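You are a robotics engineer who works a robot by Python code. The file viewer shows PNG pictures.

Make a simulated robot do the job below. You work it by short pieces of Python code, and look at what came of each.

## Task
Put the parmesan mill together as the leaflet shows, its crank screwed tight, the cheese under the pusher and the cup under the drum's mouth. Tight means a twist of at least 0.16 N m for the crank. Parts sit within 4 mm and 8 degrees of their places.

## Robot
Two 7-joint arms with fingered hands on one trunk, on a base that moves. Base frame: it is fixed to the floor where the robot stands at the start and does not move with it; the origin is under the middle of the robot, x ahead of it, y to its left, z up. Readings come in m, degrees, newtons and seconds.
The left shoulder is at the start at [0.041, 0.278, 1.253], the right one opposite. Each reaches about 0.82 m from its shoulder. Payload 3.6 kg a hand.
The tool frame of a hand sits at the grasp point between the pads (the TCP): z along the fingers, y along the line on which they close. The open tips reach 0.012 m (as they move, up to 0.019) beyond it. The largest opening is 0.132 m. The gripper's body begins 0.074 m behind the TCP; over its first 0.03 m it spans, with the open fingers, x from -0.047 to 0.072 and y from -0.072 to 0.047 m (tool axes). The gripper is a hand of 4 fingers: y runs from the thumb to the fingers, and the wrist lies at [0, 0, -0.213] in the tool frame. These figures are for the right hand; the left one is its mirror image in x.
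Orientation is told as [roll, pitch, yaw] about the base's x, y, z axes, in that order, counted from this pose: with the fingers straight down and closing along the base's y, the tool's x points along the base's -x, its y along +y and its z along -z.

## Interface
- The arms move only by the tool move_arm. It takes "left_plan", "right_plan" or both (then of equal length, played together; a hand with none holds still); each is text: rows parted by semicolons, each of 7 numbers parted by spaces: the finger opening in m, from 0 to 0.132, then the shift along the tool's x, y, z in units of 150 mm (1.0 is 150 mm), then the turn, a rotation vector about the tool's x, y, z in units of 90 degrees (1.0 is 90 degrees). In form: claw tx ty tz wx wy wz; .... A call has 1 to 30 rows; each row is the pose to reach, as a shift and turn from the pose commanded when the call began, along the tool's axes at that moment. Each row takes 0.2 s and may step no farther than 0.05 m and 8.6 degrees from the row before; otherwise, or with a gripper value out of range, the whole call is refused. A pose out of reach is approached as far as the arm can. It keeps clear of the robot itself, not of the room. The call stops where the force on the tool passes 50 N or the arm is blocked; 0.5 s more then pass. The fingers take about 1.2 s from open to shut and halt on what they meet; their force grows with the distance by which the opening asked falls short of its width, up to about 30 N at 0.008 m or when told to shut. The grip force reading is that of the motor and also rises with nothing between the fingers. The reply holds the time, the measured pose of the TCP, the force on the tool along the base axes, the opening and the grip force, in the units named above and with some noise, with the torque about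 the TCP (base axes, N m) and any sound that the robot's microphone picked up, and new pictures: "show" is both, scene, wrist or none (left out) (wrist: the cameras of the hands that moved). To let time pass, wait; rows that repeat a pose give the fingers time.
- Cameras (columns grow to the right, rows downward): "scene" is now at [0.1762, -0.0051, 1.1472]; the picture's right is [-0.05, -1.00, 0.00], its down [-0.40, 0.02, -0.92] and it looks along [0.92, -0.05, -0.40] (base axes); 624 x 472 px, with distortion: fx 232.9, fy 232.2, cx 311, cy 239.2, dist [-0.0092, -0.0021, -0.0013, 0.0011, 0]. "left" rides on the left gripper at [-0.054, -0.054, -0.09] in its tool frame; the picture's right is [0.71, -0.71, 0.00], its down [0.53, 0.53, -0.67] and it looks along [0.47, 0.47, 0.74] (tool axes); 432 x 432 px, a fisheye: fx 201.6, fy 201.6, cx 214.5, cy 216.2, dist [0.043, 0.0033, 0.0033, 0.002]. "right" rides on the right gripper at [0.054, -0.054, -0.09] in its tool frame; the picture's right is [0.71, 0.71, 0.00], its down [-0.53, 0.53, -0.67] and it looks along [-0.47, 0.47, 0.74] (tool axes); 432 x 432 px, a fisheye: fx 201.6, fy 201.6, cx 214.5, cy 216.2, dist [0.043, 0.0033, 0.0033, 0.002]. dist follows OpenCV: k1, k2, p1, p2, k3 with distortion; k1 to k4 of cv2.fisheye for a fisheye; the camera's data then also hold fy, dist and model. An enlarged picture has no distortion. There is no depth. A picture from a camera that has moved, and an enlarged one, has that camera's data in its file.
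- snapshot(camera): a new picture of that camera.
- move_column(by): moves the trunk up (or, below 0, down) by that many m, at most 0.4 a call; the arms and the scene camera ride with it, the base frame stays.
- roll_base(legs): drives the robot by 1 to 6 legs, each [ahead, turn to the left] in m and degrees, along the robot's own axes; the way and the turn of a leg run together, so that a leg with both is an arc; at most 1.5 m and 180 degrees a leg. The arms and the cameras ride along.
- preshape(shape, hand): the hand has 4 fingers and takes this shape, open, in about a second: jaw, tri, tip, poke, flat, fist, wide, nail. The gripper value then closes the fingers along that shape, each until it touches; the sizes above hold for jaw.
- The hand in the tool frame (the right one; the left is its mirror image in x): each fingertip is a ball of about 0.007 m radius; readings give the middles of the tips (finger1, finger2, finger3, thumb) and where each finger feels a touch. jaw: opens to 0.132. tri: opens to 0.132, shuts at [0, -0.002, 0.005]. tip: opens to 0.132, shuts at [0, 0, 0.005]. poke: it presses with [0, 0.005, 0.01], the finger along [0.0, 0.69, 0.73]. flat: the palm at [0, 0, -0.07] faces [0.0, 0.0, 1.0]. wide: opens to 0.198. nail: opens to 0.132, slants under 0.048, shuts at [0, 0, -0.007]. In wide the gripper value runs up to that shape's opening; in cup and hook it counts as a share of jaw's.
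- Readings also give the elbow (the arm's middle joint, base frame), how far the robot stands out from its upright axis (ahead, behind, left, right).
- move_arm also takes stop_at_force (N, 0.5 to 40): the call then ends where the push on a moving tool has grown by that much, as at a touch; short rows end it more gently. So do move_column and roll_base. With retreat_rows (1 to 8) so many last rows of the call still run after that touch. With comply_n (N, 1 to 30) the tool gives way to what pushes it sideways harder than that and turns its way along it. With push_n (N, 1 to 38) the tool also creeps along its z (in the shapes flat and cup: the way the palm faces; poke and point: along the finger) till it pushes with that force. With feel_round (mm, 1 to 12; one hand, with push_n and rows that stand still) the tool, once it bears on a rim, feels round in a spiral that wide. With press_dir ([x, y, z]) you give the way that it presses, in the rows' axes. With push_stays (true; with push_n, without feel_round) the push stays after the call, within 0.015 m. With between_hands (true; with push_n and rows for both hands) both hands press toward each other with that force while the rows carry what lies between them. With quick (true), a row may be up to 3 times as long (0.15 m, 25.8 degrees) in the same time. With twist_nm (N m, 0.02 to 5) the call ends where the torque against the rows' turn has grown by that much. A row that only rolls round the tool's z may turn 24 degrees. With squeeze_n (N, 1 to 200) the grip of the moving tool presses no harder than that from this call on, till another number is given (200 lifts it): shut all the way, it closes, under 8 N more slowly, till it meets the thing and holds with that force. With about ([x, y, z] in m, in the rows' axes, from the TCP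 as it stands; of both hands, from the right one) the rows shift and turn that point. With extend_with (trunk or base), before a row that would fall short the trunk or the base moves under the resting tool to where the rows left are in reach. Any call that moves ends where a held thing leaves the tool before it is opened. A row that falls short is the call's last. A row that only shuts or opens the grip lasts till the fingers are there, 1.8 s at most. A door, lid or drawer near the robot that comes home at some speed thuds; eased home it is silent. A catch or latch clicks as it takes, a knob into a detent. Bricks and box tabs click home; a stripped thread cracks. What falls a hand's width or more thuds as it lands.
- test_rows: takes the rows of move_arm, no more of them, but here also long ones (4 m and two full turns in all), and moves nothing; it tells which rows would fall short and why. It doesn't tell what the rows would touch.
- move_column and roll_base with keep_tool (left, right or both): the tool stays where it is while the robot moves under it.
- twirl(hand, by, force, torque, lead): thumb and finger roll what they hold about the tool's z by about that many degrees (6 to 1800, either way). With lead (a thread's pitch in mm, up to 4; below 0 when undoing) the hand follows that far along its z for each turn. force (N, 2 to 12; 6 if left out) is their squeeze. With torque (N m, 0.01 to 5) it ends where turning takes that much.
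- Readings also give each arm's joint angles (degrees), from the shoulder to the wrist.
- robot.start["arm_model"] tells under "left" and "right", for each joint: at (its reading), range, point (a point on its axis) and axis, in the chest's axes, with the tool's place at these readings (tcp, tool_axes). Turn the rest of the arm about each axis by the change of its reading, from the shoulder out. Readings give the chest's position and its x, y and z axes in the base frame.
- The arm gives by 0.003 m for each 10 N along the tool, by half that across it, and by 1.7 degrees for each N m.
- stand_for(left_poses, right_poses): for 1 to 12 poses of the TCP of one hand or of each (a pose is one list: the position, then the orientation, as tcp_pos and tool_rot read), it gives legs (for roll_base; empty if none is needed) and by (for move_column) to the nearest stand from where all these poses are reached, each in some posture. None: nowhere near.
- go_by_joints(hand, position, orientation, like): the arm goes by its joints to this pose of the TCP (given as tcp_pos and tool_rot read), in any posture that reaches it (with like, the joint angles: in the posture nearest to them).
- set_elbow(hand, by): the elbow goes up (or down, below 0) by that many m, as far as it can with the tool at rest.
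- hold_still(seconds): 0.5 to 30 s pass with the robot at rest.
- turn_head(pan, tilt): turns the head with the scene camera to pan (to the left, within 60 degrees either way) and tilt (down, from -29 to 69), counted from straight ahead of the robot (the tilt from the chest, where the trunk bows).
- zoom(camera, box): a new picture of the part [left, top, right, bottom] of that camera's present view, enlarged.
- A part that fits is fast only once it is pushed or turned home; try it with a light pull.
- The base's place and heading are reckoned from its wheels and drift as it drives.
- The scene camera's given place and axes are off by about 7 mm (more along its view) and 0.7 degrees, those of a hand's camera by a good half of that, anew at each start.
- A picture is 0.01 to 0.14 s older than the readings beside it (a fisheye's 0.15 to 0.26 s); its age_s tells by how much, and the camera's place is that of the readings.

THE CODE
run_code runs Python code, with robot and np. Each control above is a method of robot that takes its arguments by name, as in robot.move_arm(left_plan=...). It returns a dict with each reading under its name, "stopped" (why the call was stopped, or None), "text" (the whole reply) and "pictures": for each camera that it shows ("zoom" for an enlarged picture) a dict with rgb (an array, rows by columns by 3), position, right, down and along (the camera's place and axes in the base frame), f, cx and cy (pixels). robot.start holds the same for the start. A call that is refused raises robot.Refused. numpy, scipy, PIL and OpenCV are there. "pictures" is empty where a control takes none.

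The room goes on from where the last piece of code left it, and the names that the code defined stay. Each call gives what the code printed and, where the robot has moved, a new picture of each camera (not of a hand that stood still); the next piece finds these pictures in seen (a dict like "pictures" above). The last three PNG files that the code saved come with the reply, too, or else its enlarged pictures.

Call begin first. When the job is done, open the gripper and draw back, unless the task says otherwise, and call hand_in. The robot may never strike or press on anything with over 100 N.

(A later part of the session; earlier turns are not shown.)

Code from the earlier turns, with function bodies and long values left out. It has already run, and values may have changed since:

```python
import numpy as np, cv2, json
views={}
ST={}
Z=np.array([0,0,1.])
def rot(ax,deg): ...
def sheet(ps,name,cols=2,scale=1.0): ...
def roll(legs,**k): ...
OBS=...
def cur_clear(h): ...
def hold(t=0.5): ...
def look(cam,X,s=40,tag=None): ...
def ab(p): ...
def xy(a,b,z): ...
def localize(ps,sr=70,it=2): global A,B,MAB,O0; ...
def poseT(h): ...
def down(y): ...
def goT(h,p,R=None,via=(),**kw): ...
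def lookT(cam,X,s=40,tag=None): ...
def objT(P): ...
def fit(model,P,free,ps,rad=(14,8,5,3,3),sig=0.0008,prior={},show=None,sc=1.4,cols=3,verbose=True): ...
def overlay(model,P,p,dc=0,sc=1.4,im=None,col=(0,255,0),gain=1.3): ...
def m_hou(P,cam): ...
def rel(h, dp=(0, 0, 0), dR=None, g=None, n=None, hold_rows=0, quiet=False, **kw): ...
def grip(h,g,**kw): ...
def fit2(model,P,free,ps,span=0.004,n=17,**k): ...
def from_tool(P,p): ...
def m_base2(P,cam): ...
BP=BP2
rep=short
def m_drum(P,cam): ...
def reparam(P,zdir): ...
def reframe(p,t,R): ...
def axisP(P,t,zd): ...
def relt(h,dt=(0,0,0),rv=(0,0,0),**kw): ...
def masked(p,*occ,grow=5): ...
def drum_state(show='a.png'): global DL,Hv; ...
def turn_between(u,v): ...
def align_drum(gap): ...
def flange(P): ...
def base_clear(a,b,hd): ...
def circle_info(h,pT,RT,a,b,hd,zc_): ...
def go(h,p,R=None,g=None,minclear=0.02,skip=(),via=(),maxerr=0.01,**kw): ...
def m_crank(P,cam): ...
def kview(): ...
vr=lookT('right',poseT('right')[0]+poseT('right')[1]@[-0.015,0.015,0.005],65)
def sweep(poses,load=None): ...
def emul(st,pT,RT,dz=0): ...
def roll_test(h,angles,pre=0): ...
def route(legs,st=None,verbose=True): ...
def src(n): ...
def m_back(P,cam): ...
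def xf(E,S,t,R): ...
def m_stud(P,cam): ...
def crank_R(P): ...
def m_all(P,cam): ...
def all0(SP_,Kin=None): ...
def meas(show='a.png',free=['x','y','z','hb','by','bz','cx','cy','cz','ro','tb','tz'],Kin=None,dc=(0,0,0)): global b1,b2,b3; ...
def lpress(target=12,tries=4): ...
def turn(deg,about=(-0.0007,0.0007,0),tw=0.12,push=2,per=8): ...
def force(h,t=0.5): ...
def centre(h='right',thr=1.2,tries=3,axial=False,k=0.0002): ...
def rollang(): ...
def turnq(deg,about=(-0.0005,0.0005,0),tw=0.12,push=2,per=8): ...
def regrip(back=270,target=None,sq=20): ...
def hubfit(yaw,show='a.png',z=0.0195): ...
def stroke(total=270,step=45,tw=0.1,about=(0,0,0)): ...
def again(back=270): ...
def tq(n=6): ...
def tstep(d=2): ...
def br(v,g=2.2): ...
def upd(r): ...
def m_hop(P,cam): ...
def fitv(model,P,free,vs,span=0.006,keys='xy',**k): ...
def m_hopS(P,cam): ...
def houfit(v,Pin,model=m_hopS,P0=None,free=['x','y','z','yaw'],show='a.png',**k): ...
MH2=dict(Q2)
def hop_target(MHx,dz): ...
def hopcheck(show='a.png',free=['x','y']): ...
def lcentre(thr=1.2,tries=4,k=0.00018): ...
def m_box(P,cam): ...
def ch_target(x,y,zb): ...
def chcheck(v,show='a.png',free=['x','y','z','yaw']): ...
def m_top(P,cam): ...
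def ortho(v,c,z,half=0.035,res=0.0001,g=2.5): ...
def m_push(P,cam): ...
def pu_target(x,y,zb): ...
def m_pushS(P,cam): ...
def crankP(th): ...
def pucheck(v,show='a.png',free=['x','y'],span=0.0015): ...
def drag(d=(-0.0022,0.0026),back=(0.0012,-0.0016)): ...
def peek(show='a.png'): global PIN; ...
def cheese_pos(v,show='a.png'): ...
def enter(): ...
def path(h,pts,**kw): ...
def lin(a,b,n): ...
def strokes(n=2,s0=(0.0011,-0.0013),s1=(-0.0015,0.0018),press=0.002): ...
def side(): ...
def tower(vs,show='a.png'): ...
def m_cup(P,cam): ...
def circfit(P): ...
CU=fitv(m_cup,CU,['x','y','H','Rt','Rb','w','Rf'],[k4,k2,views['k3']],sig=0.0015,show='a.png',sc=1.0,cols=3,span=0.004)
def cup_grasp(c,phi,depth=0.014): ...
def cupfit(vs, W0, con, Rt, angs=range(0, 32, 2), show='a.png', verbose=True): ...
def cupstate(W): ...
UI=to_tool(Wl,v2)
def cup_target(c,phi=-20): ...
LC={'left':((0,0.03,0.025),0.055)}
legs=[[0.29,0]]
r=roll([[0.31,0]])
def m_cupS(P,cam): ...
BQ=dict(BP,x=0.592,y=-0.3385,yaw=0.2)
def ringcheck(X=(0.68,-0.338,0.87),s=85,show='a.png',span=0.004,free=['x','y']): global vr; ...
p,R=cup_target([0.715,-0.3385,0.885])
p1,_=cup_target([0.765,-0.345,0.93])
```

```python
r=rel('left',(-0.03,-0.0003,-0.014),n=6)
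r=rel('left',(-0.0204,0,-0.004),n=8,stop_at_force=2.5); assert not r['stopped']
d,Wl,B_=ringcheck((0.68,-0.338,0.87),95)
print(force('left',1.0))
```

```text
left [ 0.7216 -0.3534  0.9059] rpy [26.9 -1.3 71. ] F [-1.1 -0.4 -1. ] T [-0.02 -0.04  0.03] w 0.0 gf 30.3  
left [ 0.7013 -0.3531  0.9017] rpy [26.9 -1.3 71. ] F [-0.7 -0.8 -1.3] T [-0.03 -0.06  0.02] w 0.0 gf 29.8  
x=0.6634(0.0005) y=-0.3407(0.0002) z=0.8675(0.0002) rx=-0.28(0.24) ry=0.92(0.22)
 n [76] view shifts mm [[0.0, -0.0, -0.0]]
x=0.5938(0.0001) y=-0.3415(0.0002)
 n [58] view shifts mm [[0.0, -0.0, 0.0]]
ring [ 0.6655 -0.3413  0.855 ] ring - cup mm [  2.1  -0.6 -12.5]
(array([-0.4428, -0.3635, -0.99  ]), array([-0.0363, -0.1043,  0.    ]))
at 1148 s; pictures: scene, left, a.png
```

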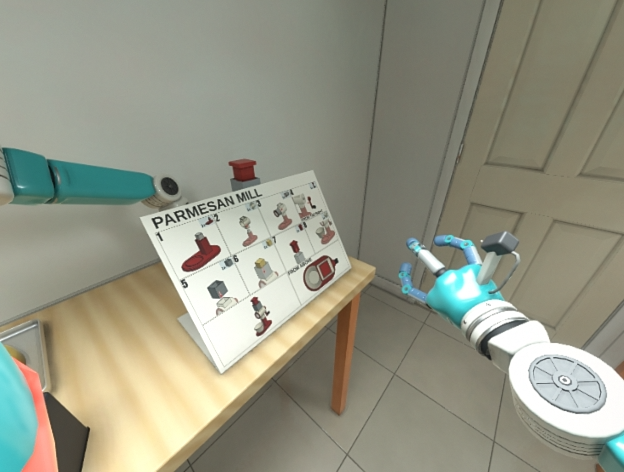

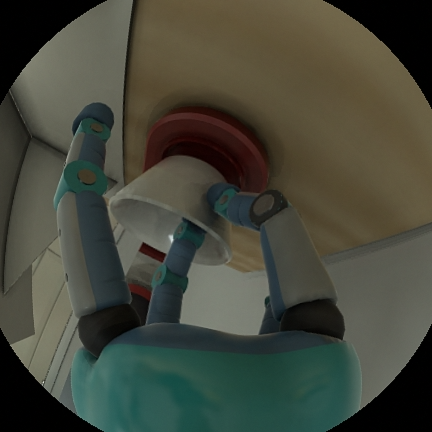

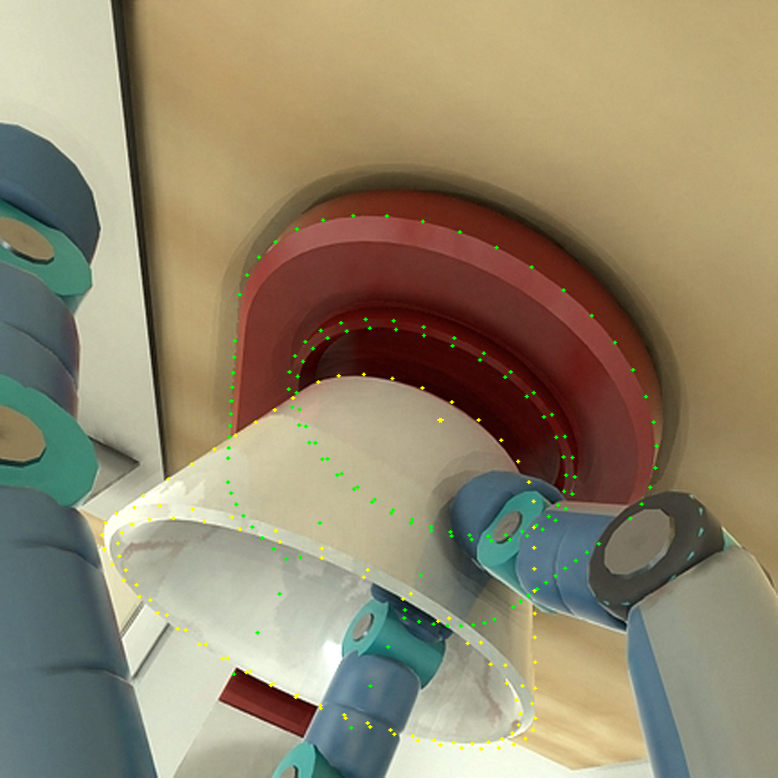

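```python
z0=poseT('left')[0][2]
r=rel('left',(0.0015,-0.0006,-0.005),n=3)
d,Wl,B_=ringcheck((0.68,-0.338,0.87),95,'b.png',span=0.002)
r=rel('left',(np.clip(d[0]*0.7,-0.0015,0.0015),np.clip(d[1],-0.0015,0.0015),-0.002),n=2)
r=rel('left',(0,0,-0.009),n=12,stop_at_force=2.5)
print('down mm',round((z0-poseT('left')[0][2])*1e3,1))
d,Wl,B_=ringcheck((0.68,-0.338,0.87),95,span=0.002)
print(force('left',1.0))
```

```text
left [ 0.7023 -0.3543  0.8959] rpy [26.9 -1.3 71. ] F [-0.3 -0.4 -1.4] T [-0.01 -0.02 -0.01] w 0.0 gf 30.3  
x=0.6646(0.0005) y=-0.3391(0.0002) z=0.8618(0.0002) rx=-0.26(0.24) ry=0.89(0.20)
 n [74] view shifts mm [[0.0, -0.0, -0.0]]
x=0.5943(0.0002) y=-0.3393(0.0002)
 n [50] view shifts mm [[-0.0, 0.0, 0.0]]
ring [ 0.6661 -0.3391  0.855 ] ring - cup mm [ 1.5  0.  -6.8]
left [ 0.7027 -0.3543  0.8931] rpy [26.9 -1.3 71. ] F [-1.  -0.5 -1.4] T [-0.01 -0.02  0.  ] w 0.0 gf 29.9  
left [ 0.7032 -0.3536  0.8895] rpy [26.9 -1.3 71. ] F [-1.  -0.3  0.5] T [ 0.   -0.01  0.02] w 0.0 gf 30.1 stopped in row 10 (left hand): the force on the tool changed by as much as was asked; the  
down mm 12.4
x=0.6662(0.0003) y=-0.3383(0.0002) z=0.8559(0.0002) rx=-0.19(0.19) ry=1.54(0.16)
 n [96] view shifts mm [[0.0, -0.0, -0.0]]
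x=0.5945(0.0002) y=-0.3397(0.0002)
 n [21] view shifts mm [[-0.0, 0.0, 0.0]]
ring [ 0.6663 -0.3395  0.855 ] ring - cup mm [ 0.1 -1.2 -0.9]
(array([-0.2956, -0.2326,  0.39  ]), array([ 0.0009, -0.0223, -0.01  ]))
at 1155 s; pictures: scene, left, b.png, a.png
```

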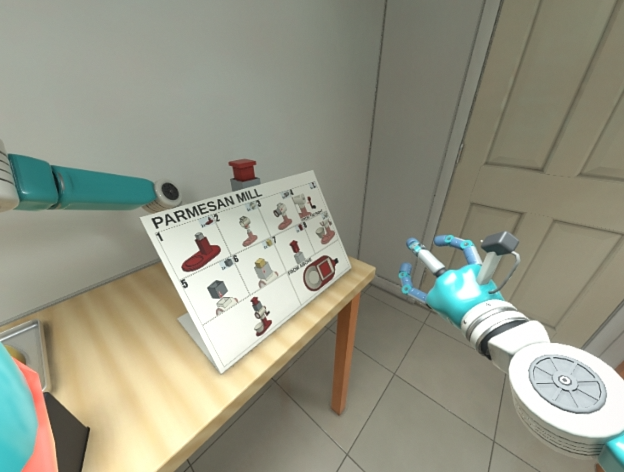

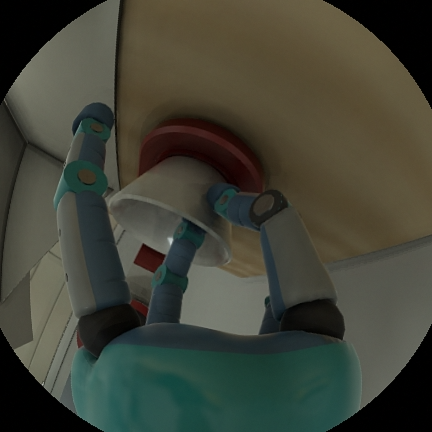

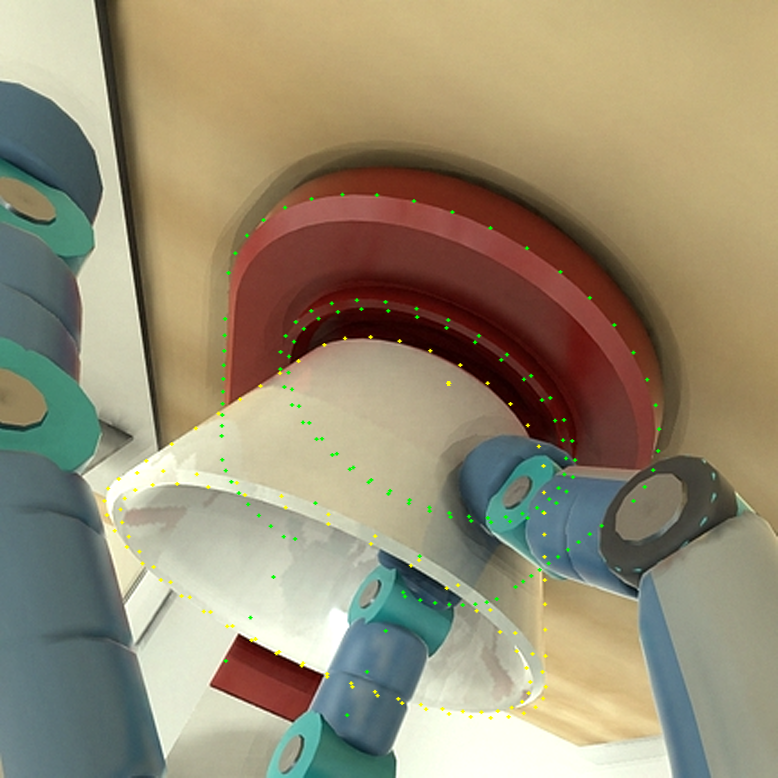

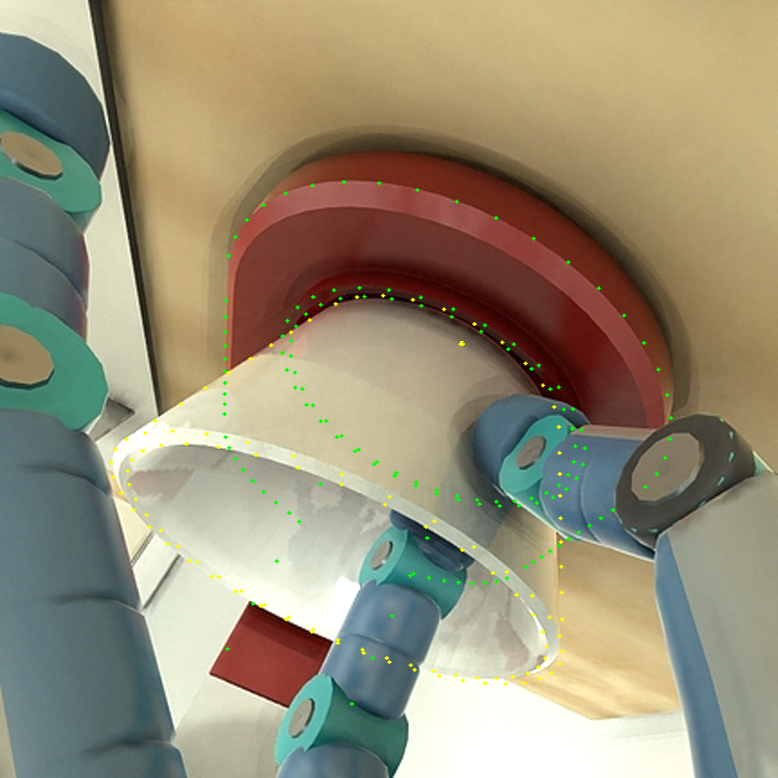

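```python
r=grip('left',0.02)
u=np.array([np.cos(np.radians(-20)),np.sin(np.radians(-20)),0]); dw=np.cos(np.radians(17))*Z+np.sin(np.radians(17))*u
r=rel('left',dw*0.04,n=8,stop_at_force=3); assert not r['stopped']
r=rel('left',dw*0.03+[0.03,0,0.02],n=4)
hold(0.5)
v=lookT('left',(0.665,-0.338,0.89),80,'f1')
CW=dict(CU,x=0.6655,y=-0.339,z=0.855)
Wl=fit2(m_cup,CW,['x','y','z','rx','ry'],[v],sig=1e-5,show=None,span=0.002,rad=(4,3,2,2))
B_=fit2(m_base2,BQ,['x','y'],[masked(v,(m_cupS,Wl))],sig=1e-5,show=None,span=0.004,n=13,rad=(5,3,2,2))
tb,Rb_=objT(B_); ring=tb+Rb_@[B_['xr'],0,0.013]; print('ring - cup mm',((ring-objT(Wl)[0])*1e3).round(1))
im=overlay(m_base2,B_,v,0,1.8,gain=1.7); sheet([overlay(m_cup,Wl,v,0,1.8,im=im,col=(255,255,0))],'a.png',1)
```

```text
left [ 0.7042 -0.3528  0.8884] rpy [27.1 -1.4 71.1] F [-0.   0.1  0.8] T [-0.02 -0.02  0.01] w 0.0197 gf 0.0  
left [ 0.7141 -0.3583  0.9269] rpy [27.1 -1.4 71.1] F [-0.2  1.  -0.6] T [-0.01 -0.02  0.01] w 0.0197 gf 0.0  
left [ 0.7551 -0.3589  0.9777] rpy [27.1 -1.3 71.1] F [ 0.3  0.9 -0.3] T [-0.   -0.01 -0.02] w 0.0197 gf 0.1  
x=0.6645(0.0007) y=-0.3374(0.0003) z=0.8535(0.0005) rx=-0.22(0.40) ry=0.44(0.29)
 n [85] view shifts mm [[0.0, 0.0, 0.0]]
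x=0.5952(0.0002) y=-0.3392(0.0002)
 n [30] view shifts mm [[0.0, -0.0, 0.0]]
ring - cup mm [ 2.5 -1.6  1.5]
at 1160 s; pictures: scene, left, a.png
```

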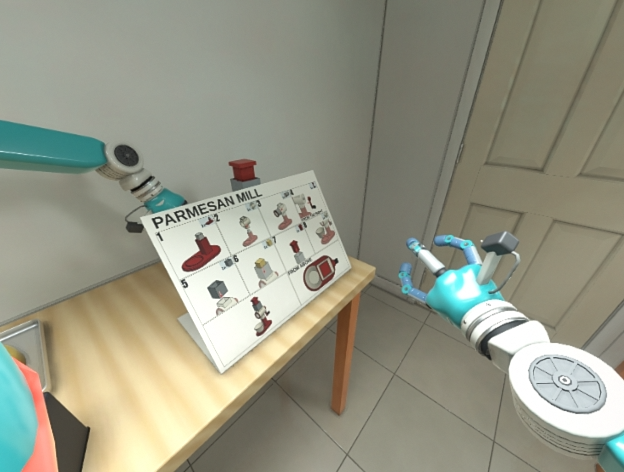

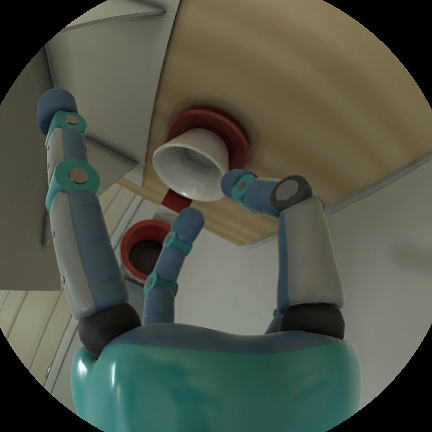

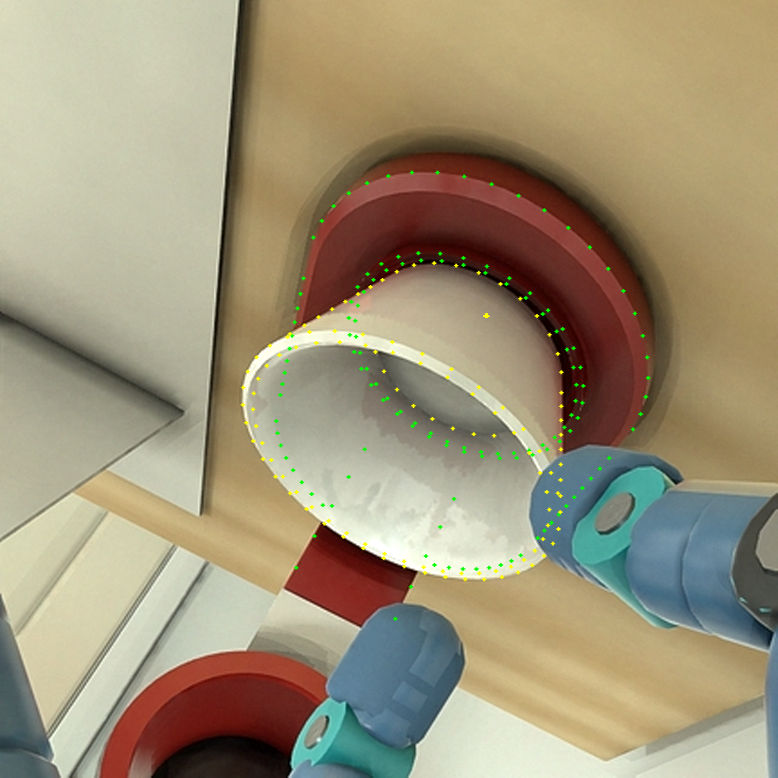

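```python
OBS['cup']=([0.617,-0.386,0.85],[0.712,-0.292,0.905])
goT('left',(0.79,-0.375,1.03),poseT('left')[1],step=0.03)
r=upd(robot.preshape(shape='jaw',hand='left')); grip('left',0.12)
goT('left',(0.78,-0.37,1.02),rot(np.array([0,1.,0]),15)@down(45))
hold(0.5)
f2=lookT('left',(0.63,-0.338,0.98),110,'f2'); f3=lookT('left',(0.62,-0.338,0.94),45,'f3'); f4=lookT('left',(0.66,-0.338,0.88),50,'f4')
sheet([br(f2,1.5),br(f3,1.6),br(f4,1.5)],'a.png',3,1.45)
```

```text
left at [ 0.7879 -0.3768  1.0274] err 0.0038 rot err 0.0 F [0.2 0.9 0.7] w 0.0197 q [-23.  81.   4.  84. 106. -51. -46.] elbow [ 1.13 -0.3   1.31] [(0.07, 'wall', 'fore'), (0.117, 'leaf', 'cam')]  
left [ 0.7877 -0.3764  1.0275] rpy [27.1 -1.4 71.1] F [ 0.1  0.  -0.2] T [-0.02 -0.02  0.01] w 0.1176 gf 0.1  
left at [ 0.7809 -0.371   1.0203] err 0.0014 rot err 0.3 F [-0.5  0.2 -0.1] w 0.118 q [-13.  86.  -8.  89.  88. -54. -52.] elbow [ 1.1  -0.31  1.33] [(0.085, 'mill', 'finger'), (0.103, 'tower', 'finger')]
at 1165 s; pictures: scene, left, a.png
```

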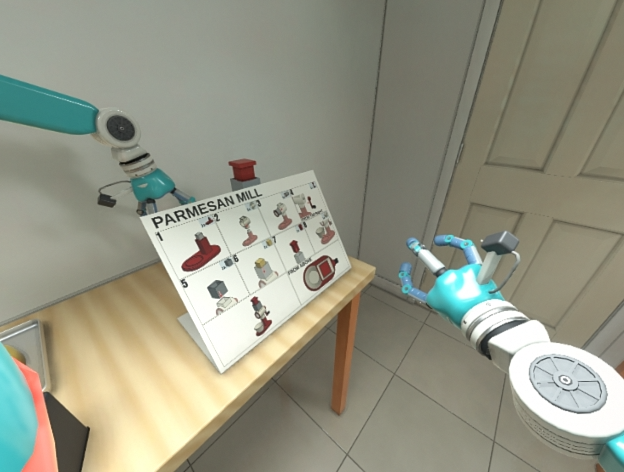

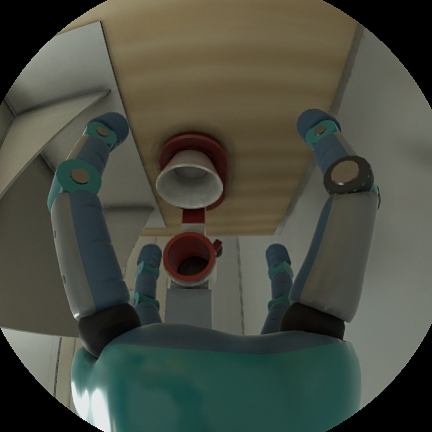

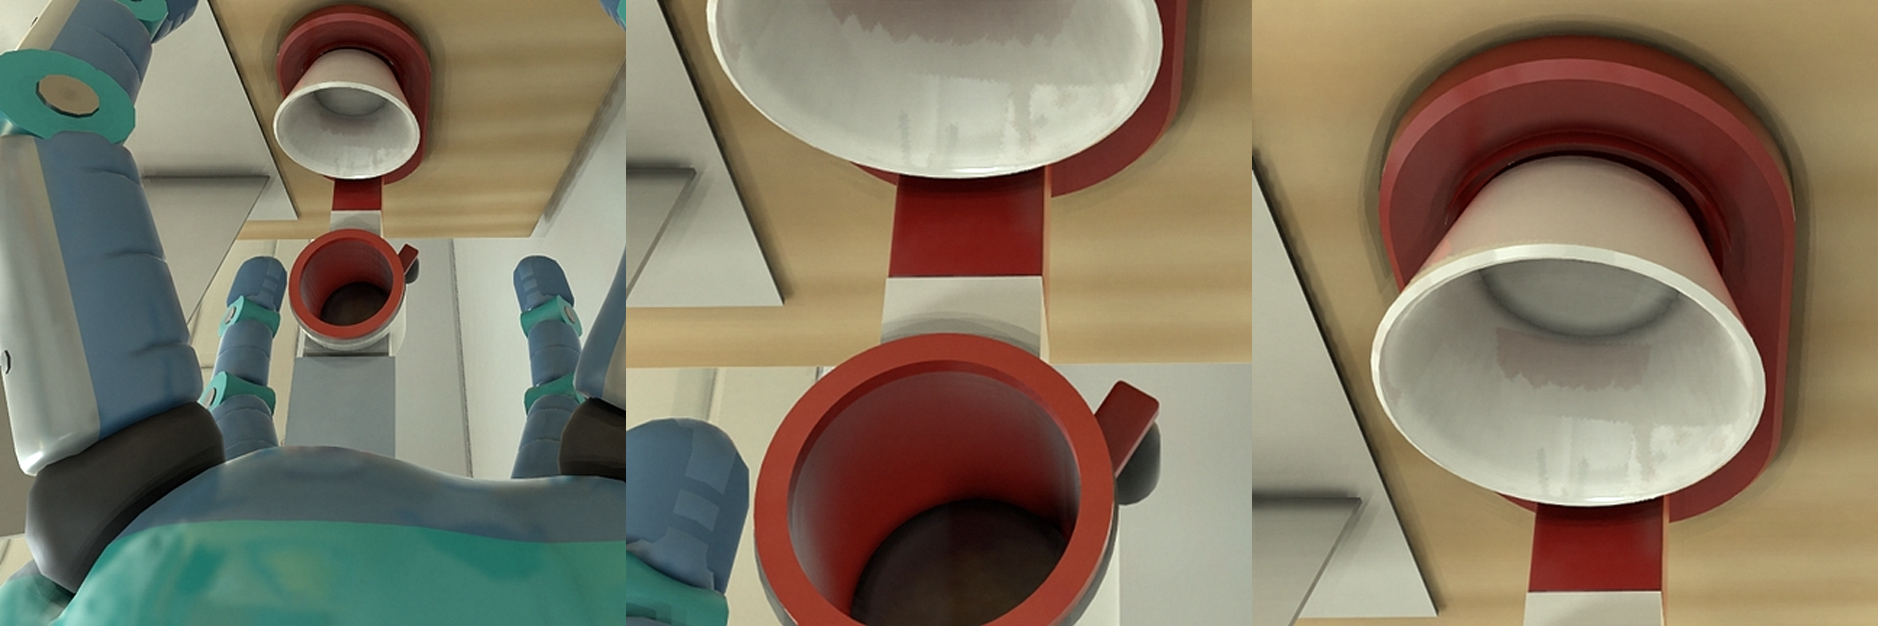

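```python
goT('left',(0.74,-0.385,1.19),down(80),via=[((0.79,-0.37,1.12),down(60))],g=0.09)
goT('left',(0.60,-0.385,1.185),down(90))
hold(0.5)
g1=lookT('left',(0.63,-0.338,1.0),50,'g1')
Wl=fit2(m_cup,dict(CW,x=0.663),['x','y'],[masked(g1,(m_hou,MH2))],sig=1e-5,show=None,span=0.003,rad=(4,3,2,2))
B_=fit2(m_base2,BQ,['x','y'],[masked(g1,(m_cupS,Wl),(m_hou,MH2))],sig=1e-5,show=None,span=0.004,n=13,rad=(5,3,2,2))
tb,Rb_=objT(B_); ring=tb+Rb_@[B_['xr'],0,0.013]; print('ring - cup mm',((ring-objT(Wl)[0])*1e3).round(1))
im=overlay(m_base2,B_,g1,0,1.6,gain=1.7); im=overlay(m_cup,Wl,g1,0,1.6,im=im,col=(255,255,0))
s=lookT('scene',(0.592,-0.338,1.10),22,'p10')
sheet([im,cv2.resize(np.asarray(s['rgb']).astype(np.uint8),None,fx=1.4,fy=1.4)],'a.png',2)
```

```text
left at [ 0.7397 -0.3833  1.1907] err 0.0019 rot err 0.5 F [0.5 0.2 0.6] w 0.0886 q [ 25.  90. -17.  75.  90. -97. -20.] elbow [ 1.02 -0.31  1.37] [(0.077, 'tower', 'finger'), (0.096, 'wall', 'finger')]  
left at [ 0.6035 -0.3863  1.185 ] err 0.0037 rot err 0.3 F [-0.6  0.5 -0.1] w 0.0886 q [ 76.  57. -38.   8.  60. -94. -36.] elbow [ 0.82 -0.19  1.39] [(0.037, 'tower', 'finger'), (0.092, 'wall', 'finger')]  
x=0.6656(0.0002) y=-0.3374(0.0002)
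 n [80] view shifts mm [[0.0, 0.0, 0.0]]
x=0.5960(0.0300) y=-0.3390(0.0002)
 n [16] view shifts mm [[-0.0, 0.0, -0.0]]
ring - cup mm [ 2.1 -1.3  0. ]
at 1169 s; pictures: scene, left, a.png
```

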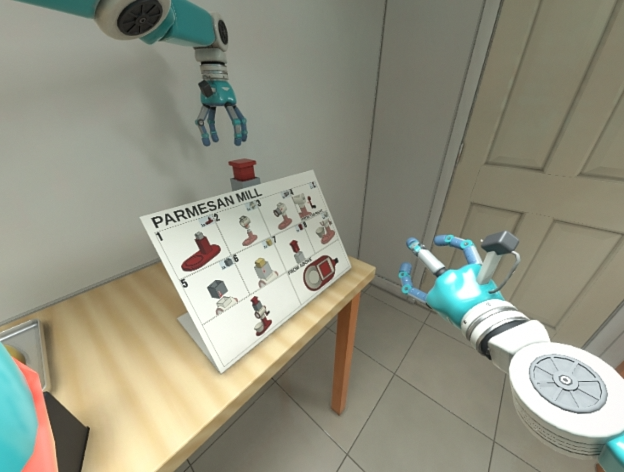

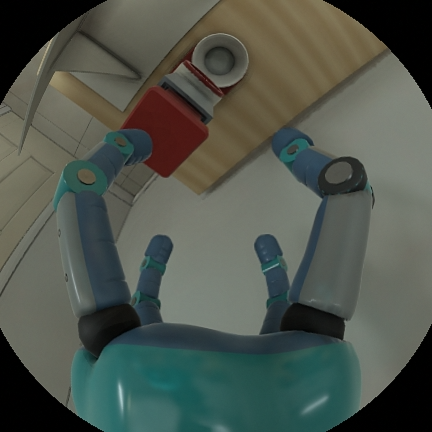

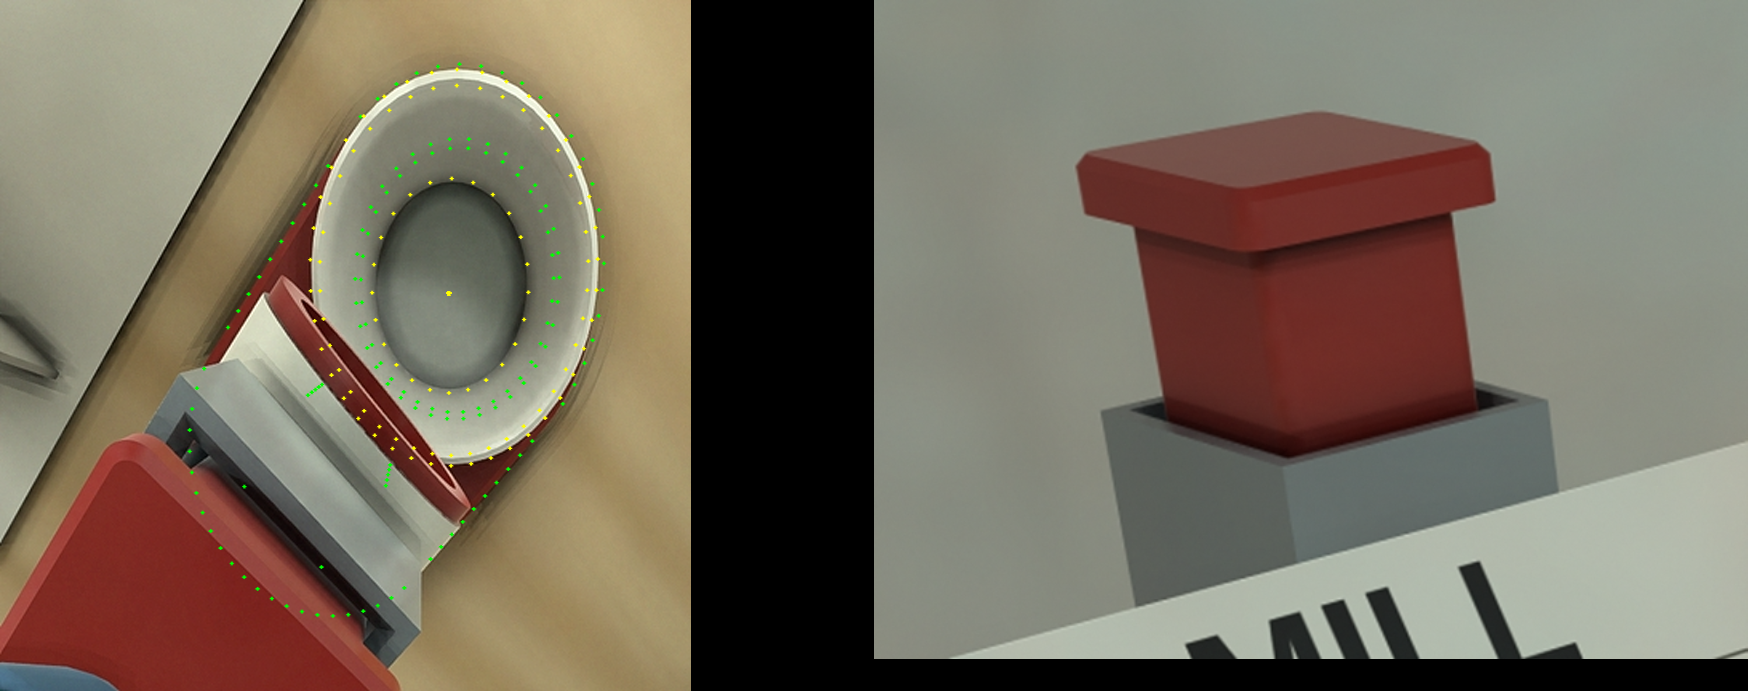

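```python
goT('left',(0.80,-0.20,1.26),down(90),via=[((0.66,-0.37,1.21),down(90)),((0.76,-0.32,1.24),down(90))],g=0.12)
r=grip('right',0.10)
r=hold(5.0); rep('left',r); rep('right',r); print(r['stops so far'],cur_clear('left'),cur_clear('right'))
g2=lookT('left',(0.62,-0.338,1.0),55,'g2'); s=lookT('scene',(0.592,-0.338,1.10),22,'p10')
sheet([br(g2,1.5),s],'a.png',2,1.4)
```

```text
Traceback (most recent call last):
  File "code235", line 1, in <module>
    goT('left',(0.80,-0.20,1.26),down(90),via=[((0.66,-0.37,1.21),down(90)),((0.76,-0.32,1.24),down(90))],g=0.12)
    ~~~^^^^^^^^^^^^^^^^^^^^^^^^^^^^^^^^^^^^^^^^^^^^^^^^^^^^^^^^^^^^^^^^^^^^^^^^^^^^^^^^^^^^^^^^^^^^^^^^^^^^^^^^^^
  File "code30", line 11, in goT
    return go(h,xy(*p),None if R is None else MAB.T@R,via=[(xy(*a),None if b is None else MAB.T@b) for a,b in via],**kw)
  File "code96", line 4, in go
    assert wc[0][0]>=minclear,('predicted clearance',wc)
           ^^^^^^^^^^^^^^^^^^
AssertionError: ('predicted clearance', [(-0.053, 'wall', 'fore'), (0.045, 'tower', 'finger'), (0.122, 'leaf', 'finger')])
at 1169 s; pictures: none, as the robot has not moved
```

```python
print(ST['left_joint angles'],ab(ST['left_elbow']),cur_clear('left'))
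for dp in [(0.025,0.015,0.008),(0.04,0.02,0.012),(0.05,0.03,0.015)]:
    r=rel('left',dp,n=3,quiet=True); print(poseT('left')[0],np.round(r['left_joint angles']),ab(r['left_elbow']).round(3),cur_clear('left')[:2],r['stopped'])
    if cur_clear('left')[0][0]<0.03 or r['stopped']: break
```

```text
[75.8, 56.8, -37.7, 8.5, 60.2, -94.3, -36.0] [ 0.8214 -0.1964  1.3897] [(0.037, 'tower', 'finger'), (0.092, 'wall', 'finger'), (0.135, 'leaf', 'finger')]
[ 0.6257 -0.3736  1.193 ] [  58.   68.  -30.   44.   68. -102.  -19.] [ 0.888 -0.254  1.354] [(0.045, 'tower', 'finger'), (0.104, 'wall', 'finger')] None
[ 0.6647 -0.3528  1.2041] [  46.   76.  -24.   65.   76. -105.   -8.] [ 0.941 -0.284  1.347] [(0.057, 'tower', 'finger'), (0.121, 'leaf', 'finger')] None
[ 0.7153 -0.3205  1.2189] [  34.   88.  -20.   84.   90. -101.    3.] [ 1.001 -0.304  1.378] [(0.082, 'tower', 'finger'), (0.116, 'leaf', 'finger')] None
at 1173 s; pictures: scene, left
```

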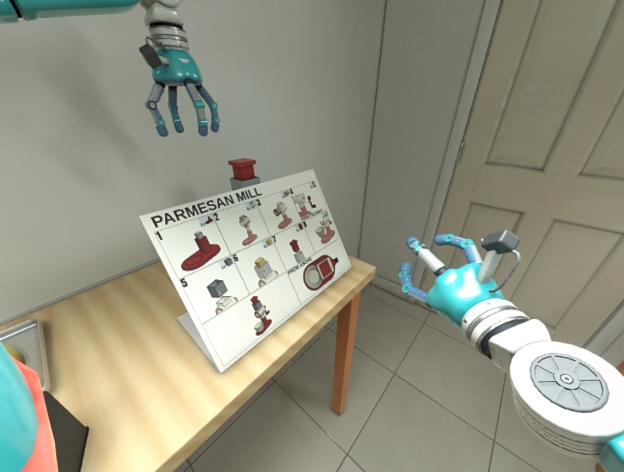

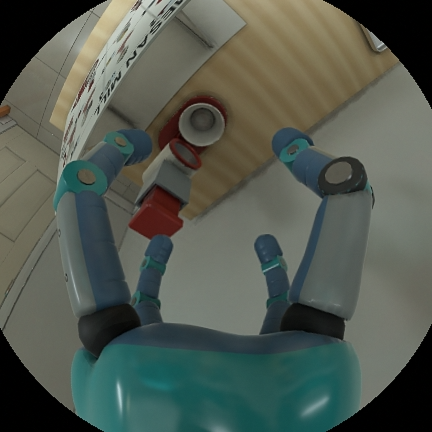

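```python
goT('left',(0.81,-0.26,1.25),down(80),g=0.12)
r=grip('right',0.10)
r=hold(5.0); rep('left',r); rep('right',r); print(r['stops so far'],cur_clear('left'),cur_clear('right'))
g2=lookT('left',(0.62,-0.338,1.0),60,'g2'); s=lookT('scene',(0.592,-0.338,1.10),22,'p10')
sheet([br(g2,1.5),s],'a.png',2,1.4)
```

```text
left at [ 0.8097 -0.2598  1.2515] err 0.0015 rot err 0.3 F [0.3 1.  0. ] w 0.1203 q [ 17. 127. -28. 111. 122. -71.  -6.] elbow [ 1.09 -0.26  1.54] [(0.135, 'leaf', 'finger'), (0.167, 'tower', 'finger')]  
right [0.5945 0.1452 1.0454] rpy [-90.1  45.2 -41.5] F [ 0.  -0.1 -0.2] T [-0.04  0.02 -0.01] w 0.0978 gf 0.0  
left [ 0.8099 -0.2601  1.2514] rpy [ 0.2 -0.2 79.8] F [ 0.   0.  -0.1] T [-0.    0.02 -0.03] w 0.1203 gf 0.0  
right [0.5945 0.1452 1.0454] rpy [-90.1  45.2 -41.5] F [0.1 0.1 0. ] T [-0.02 -0.    0.02] w 0.0978 gf 0.0  
1 [(0.134, 'leaf', 'finger'), (0.166, 'tower', 'finger'), (0.202, 'wall', 'finger')] [(0.194, 'table', 'finger'), (0.23, 'leaf', 'finger'), (0.24, 'gus', 'finger')]
at 1181 s; pictures: scene, right, left, a.png
```

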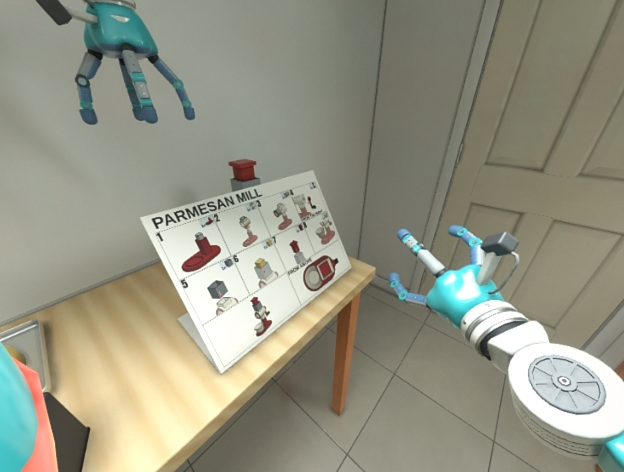

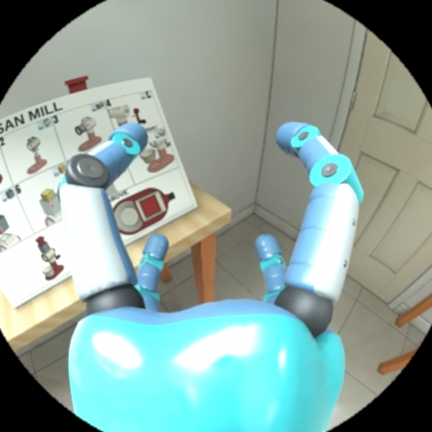

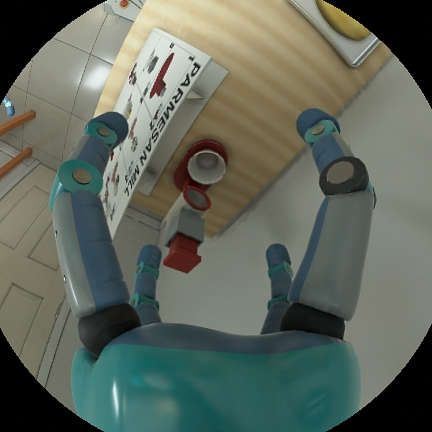

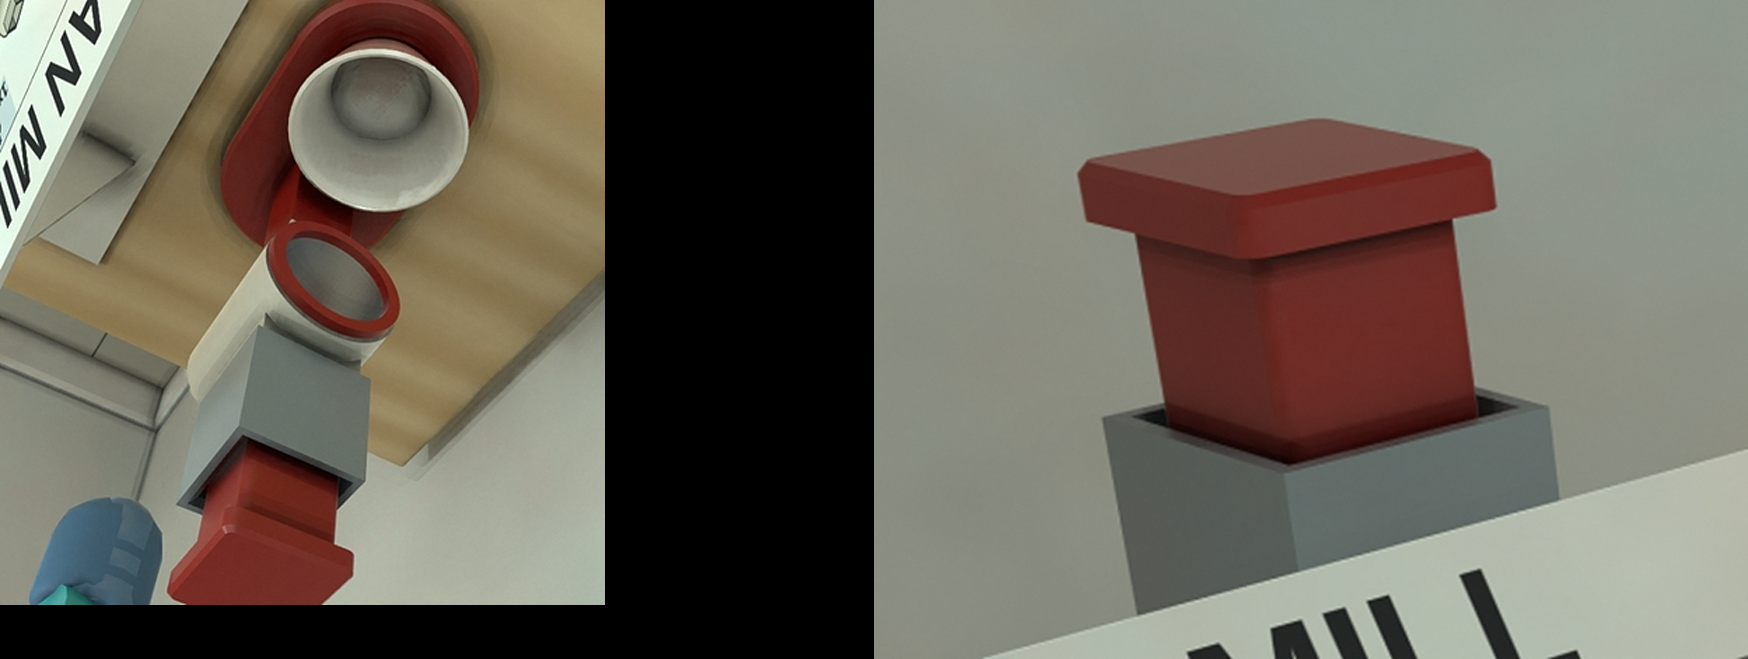

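Request:
hand_in()

```text
Handed in.
```

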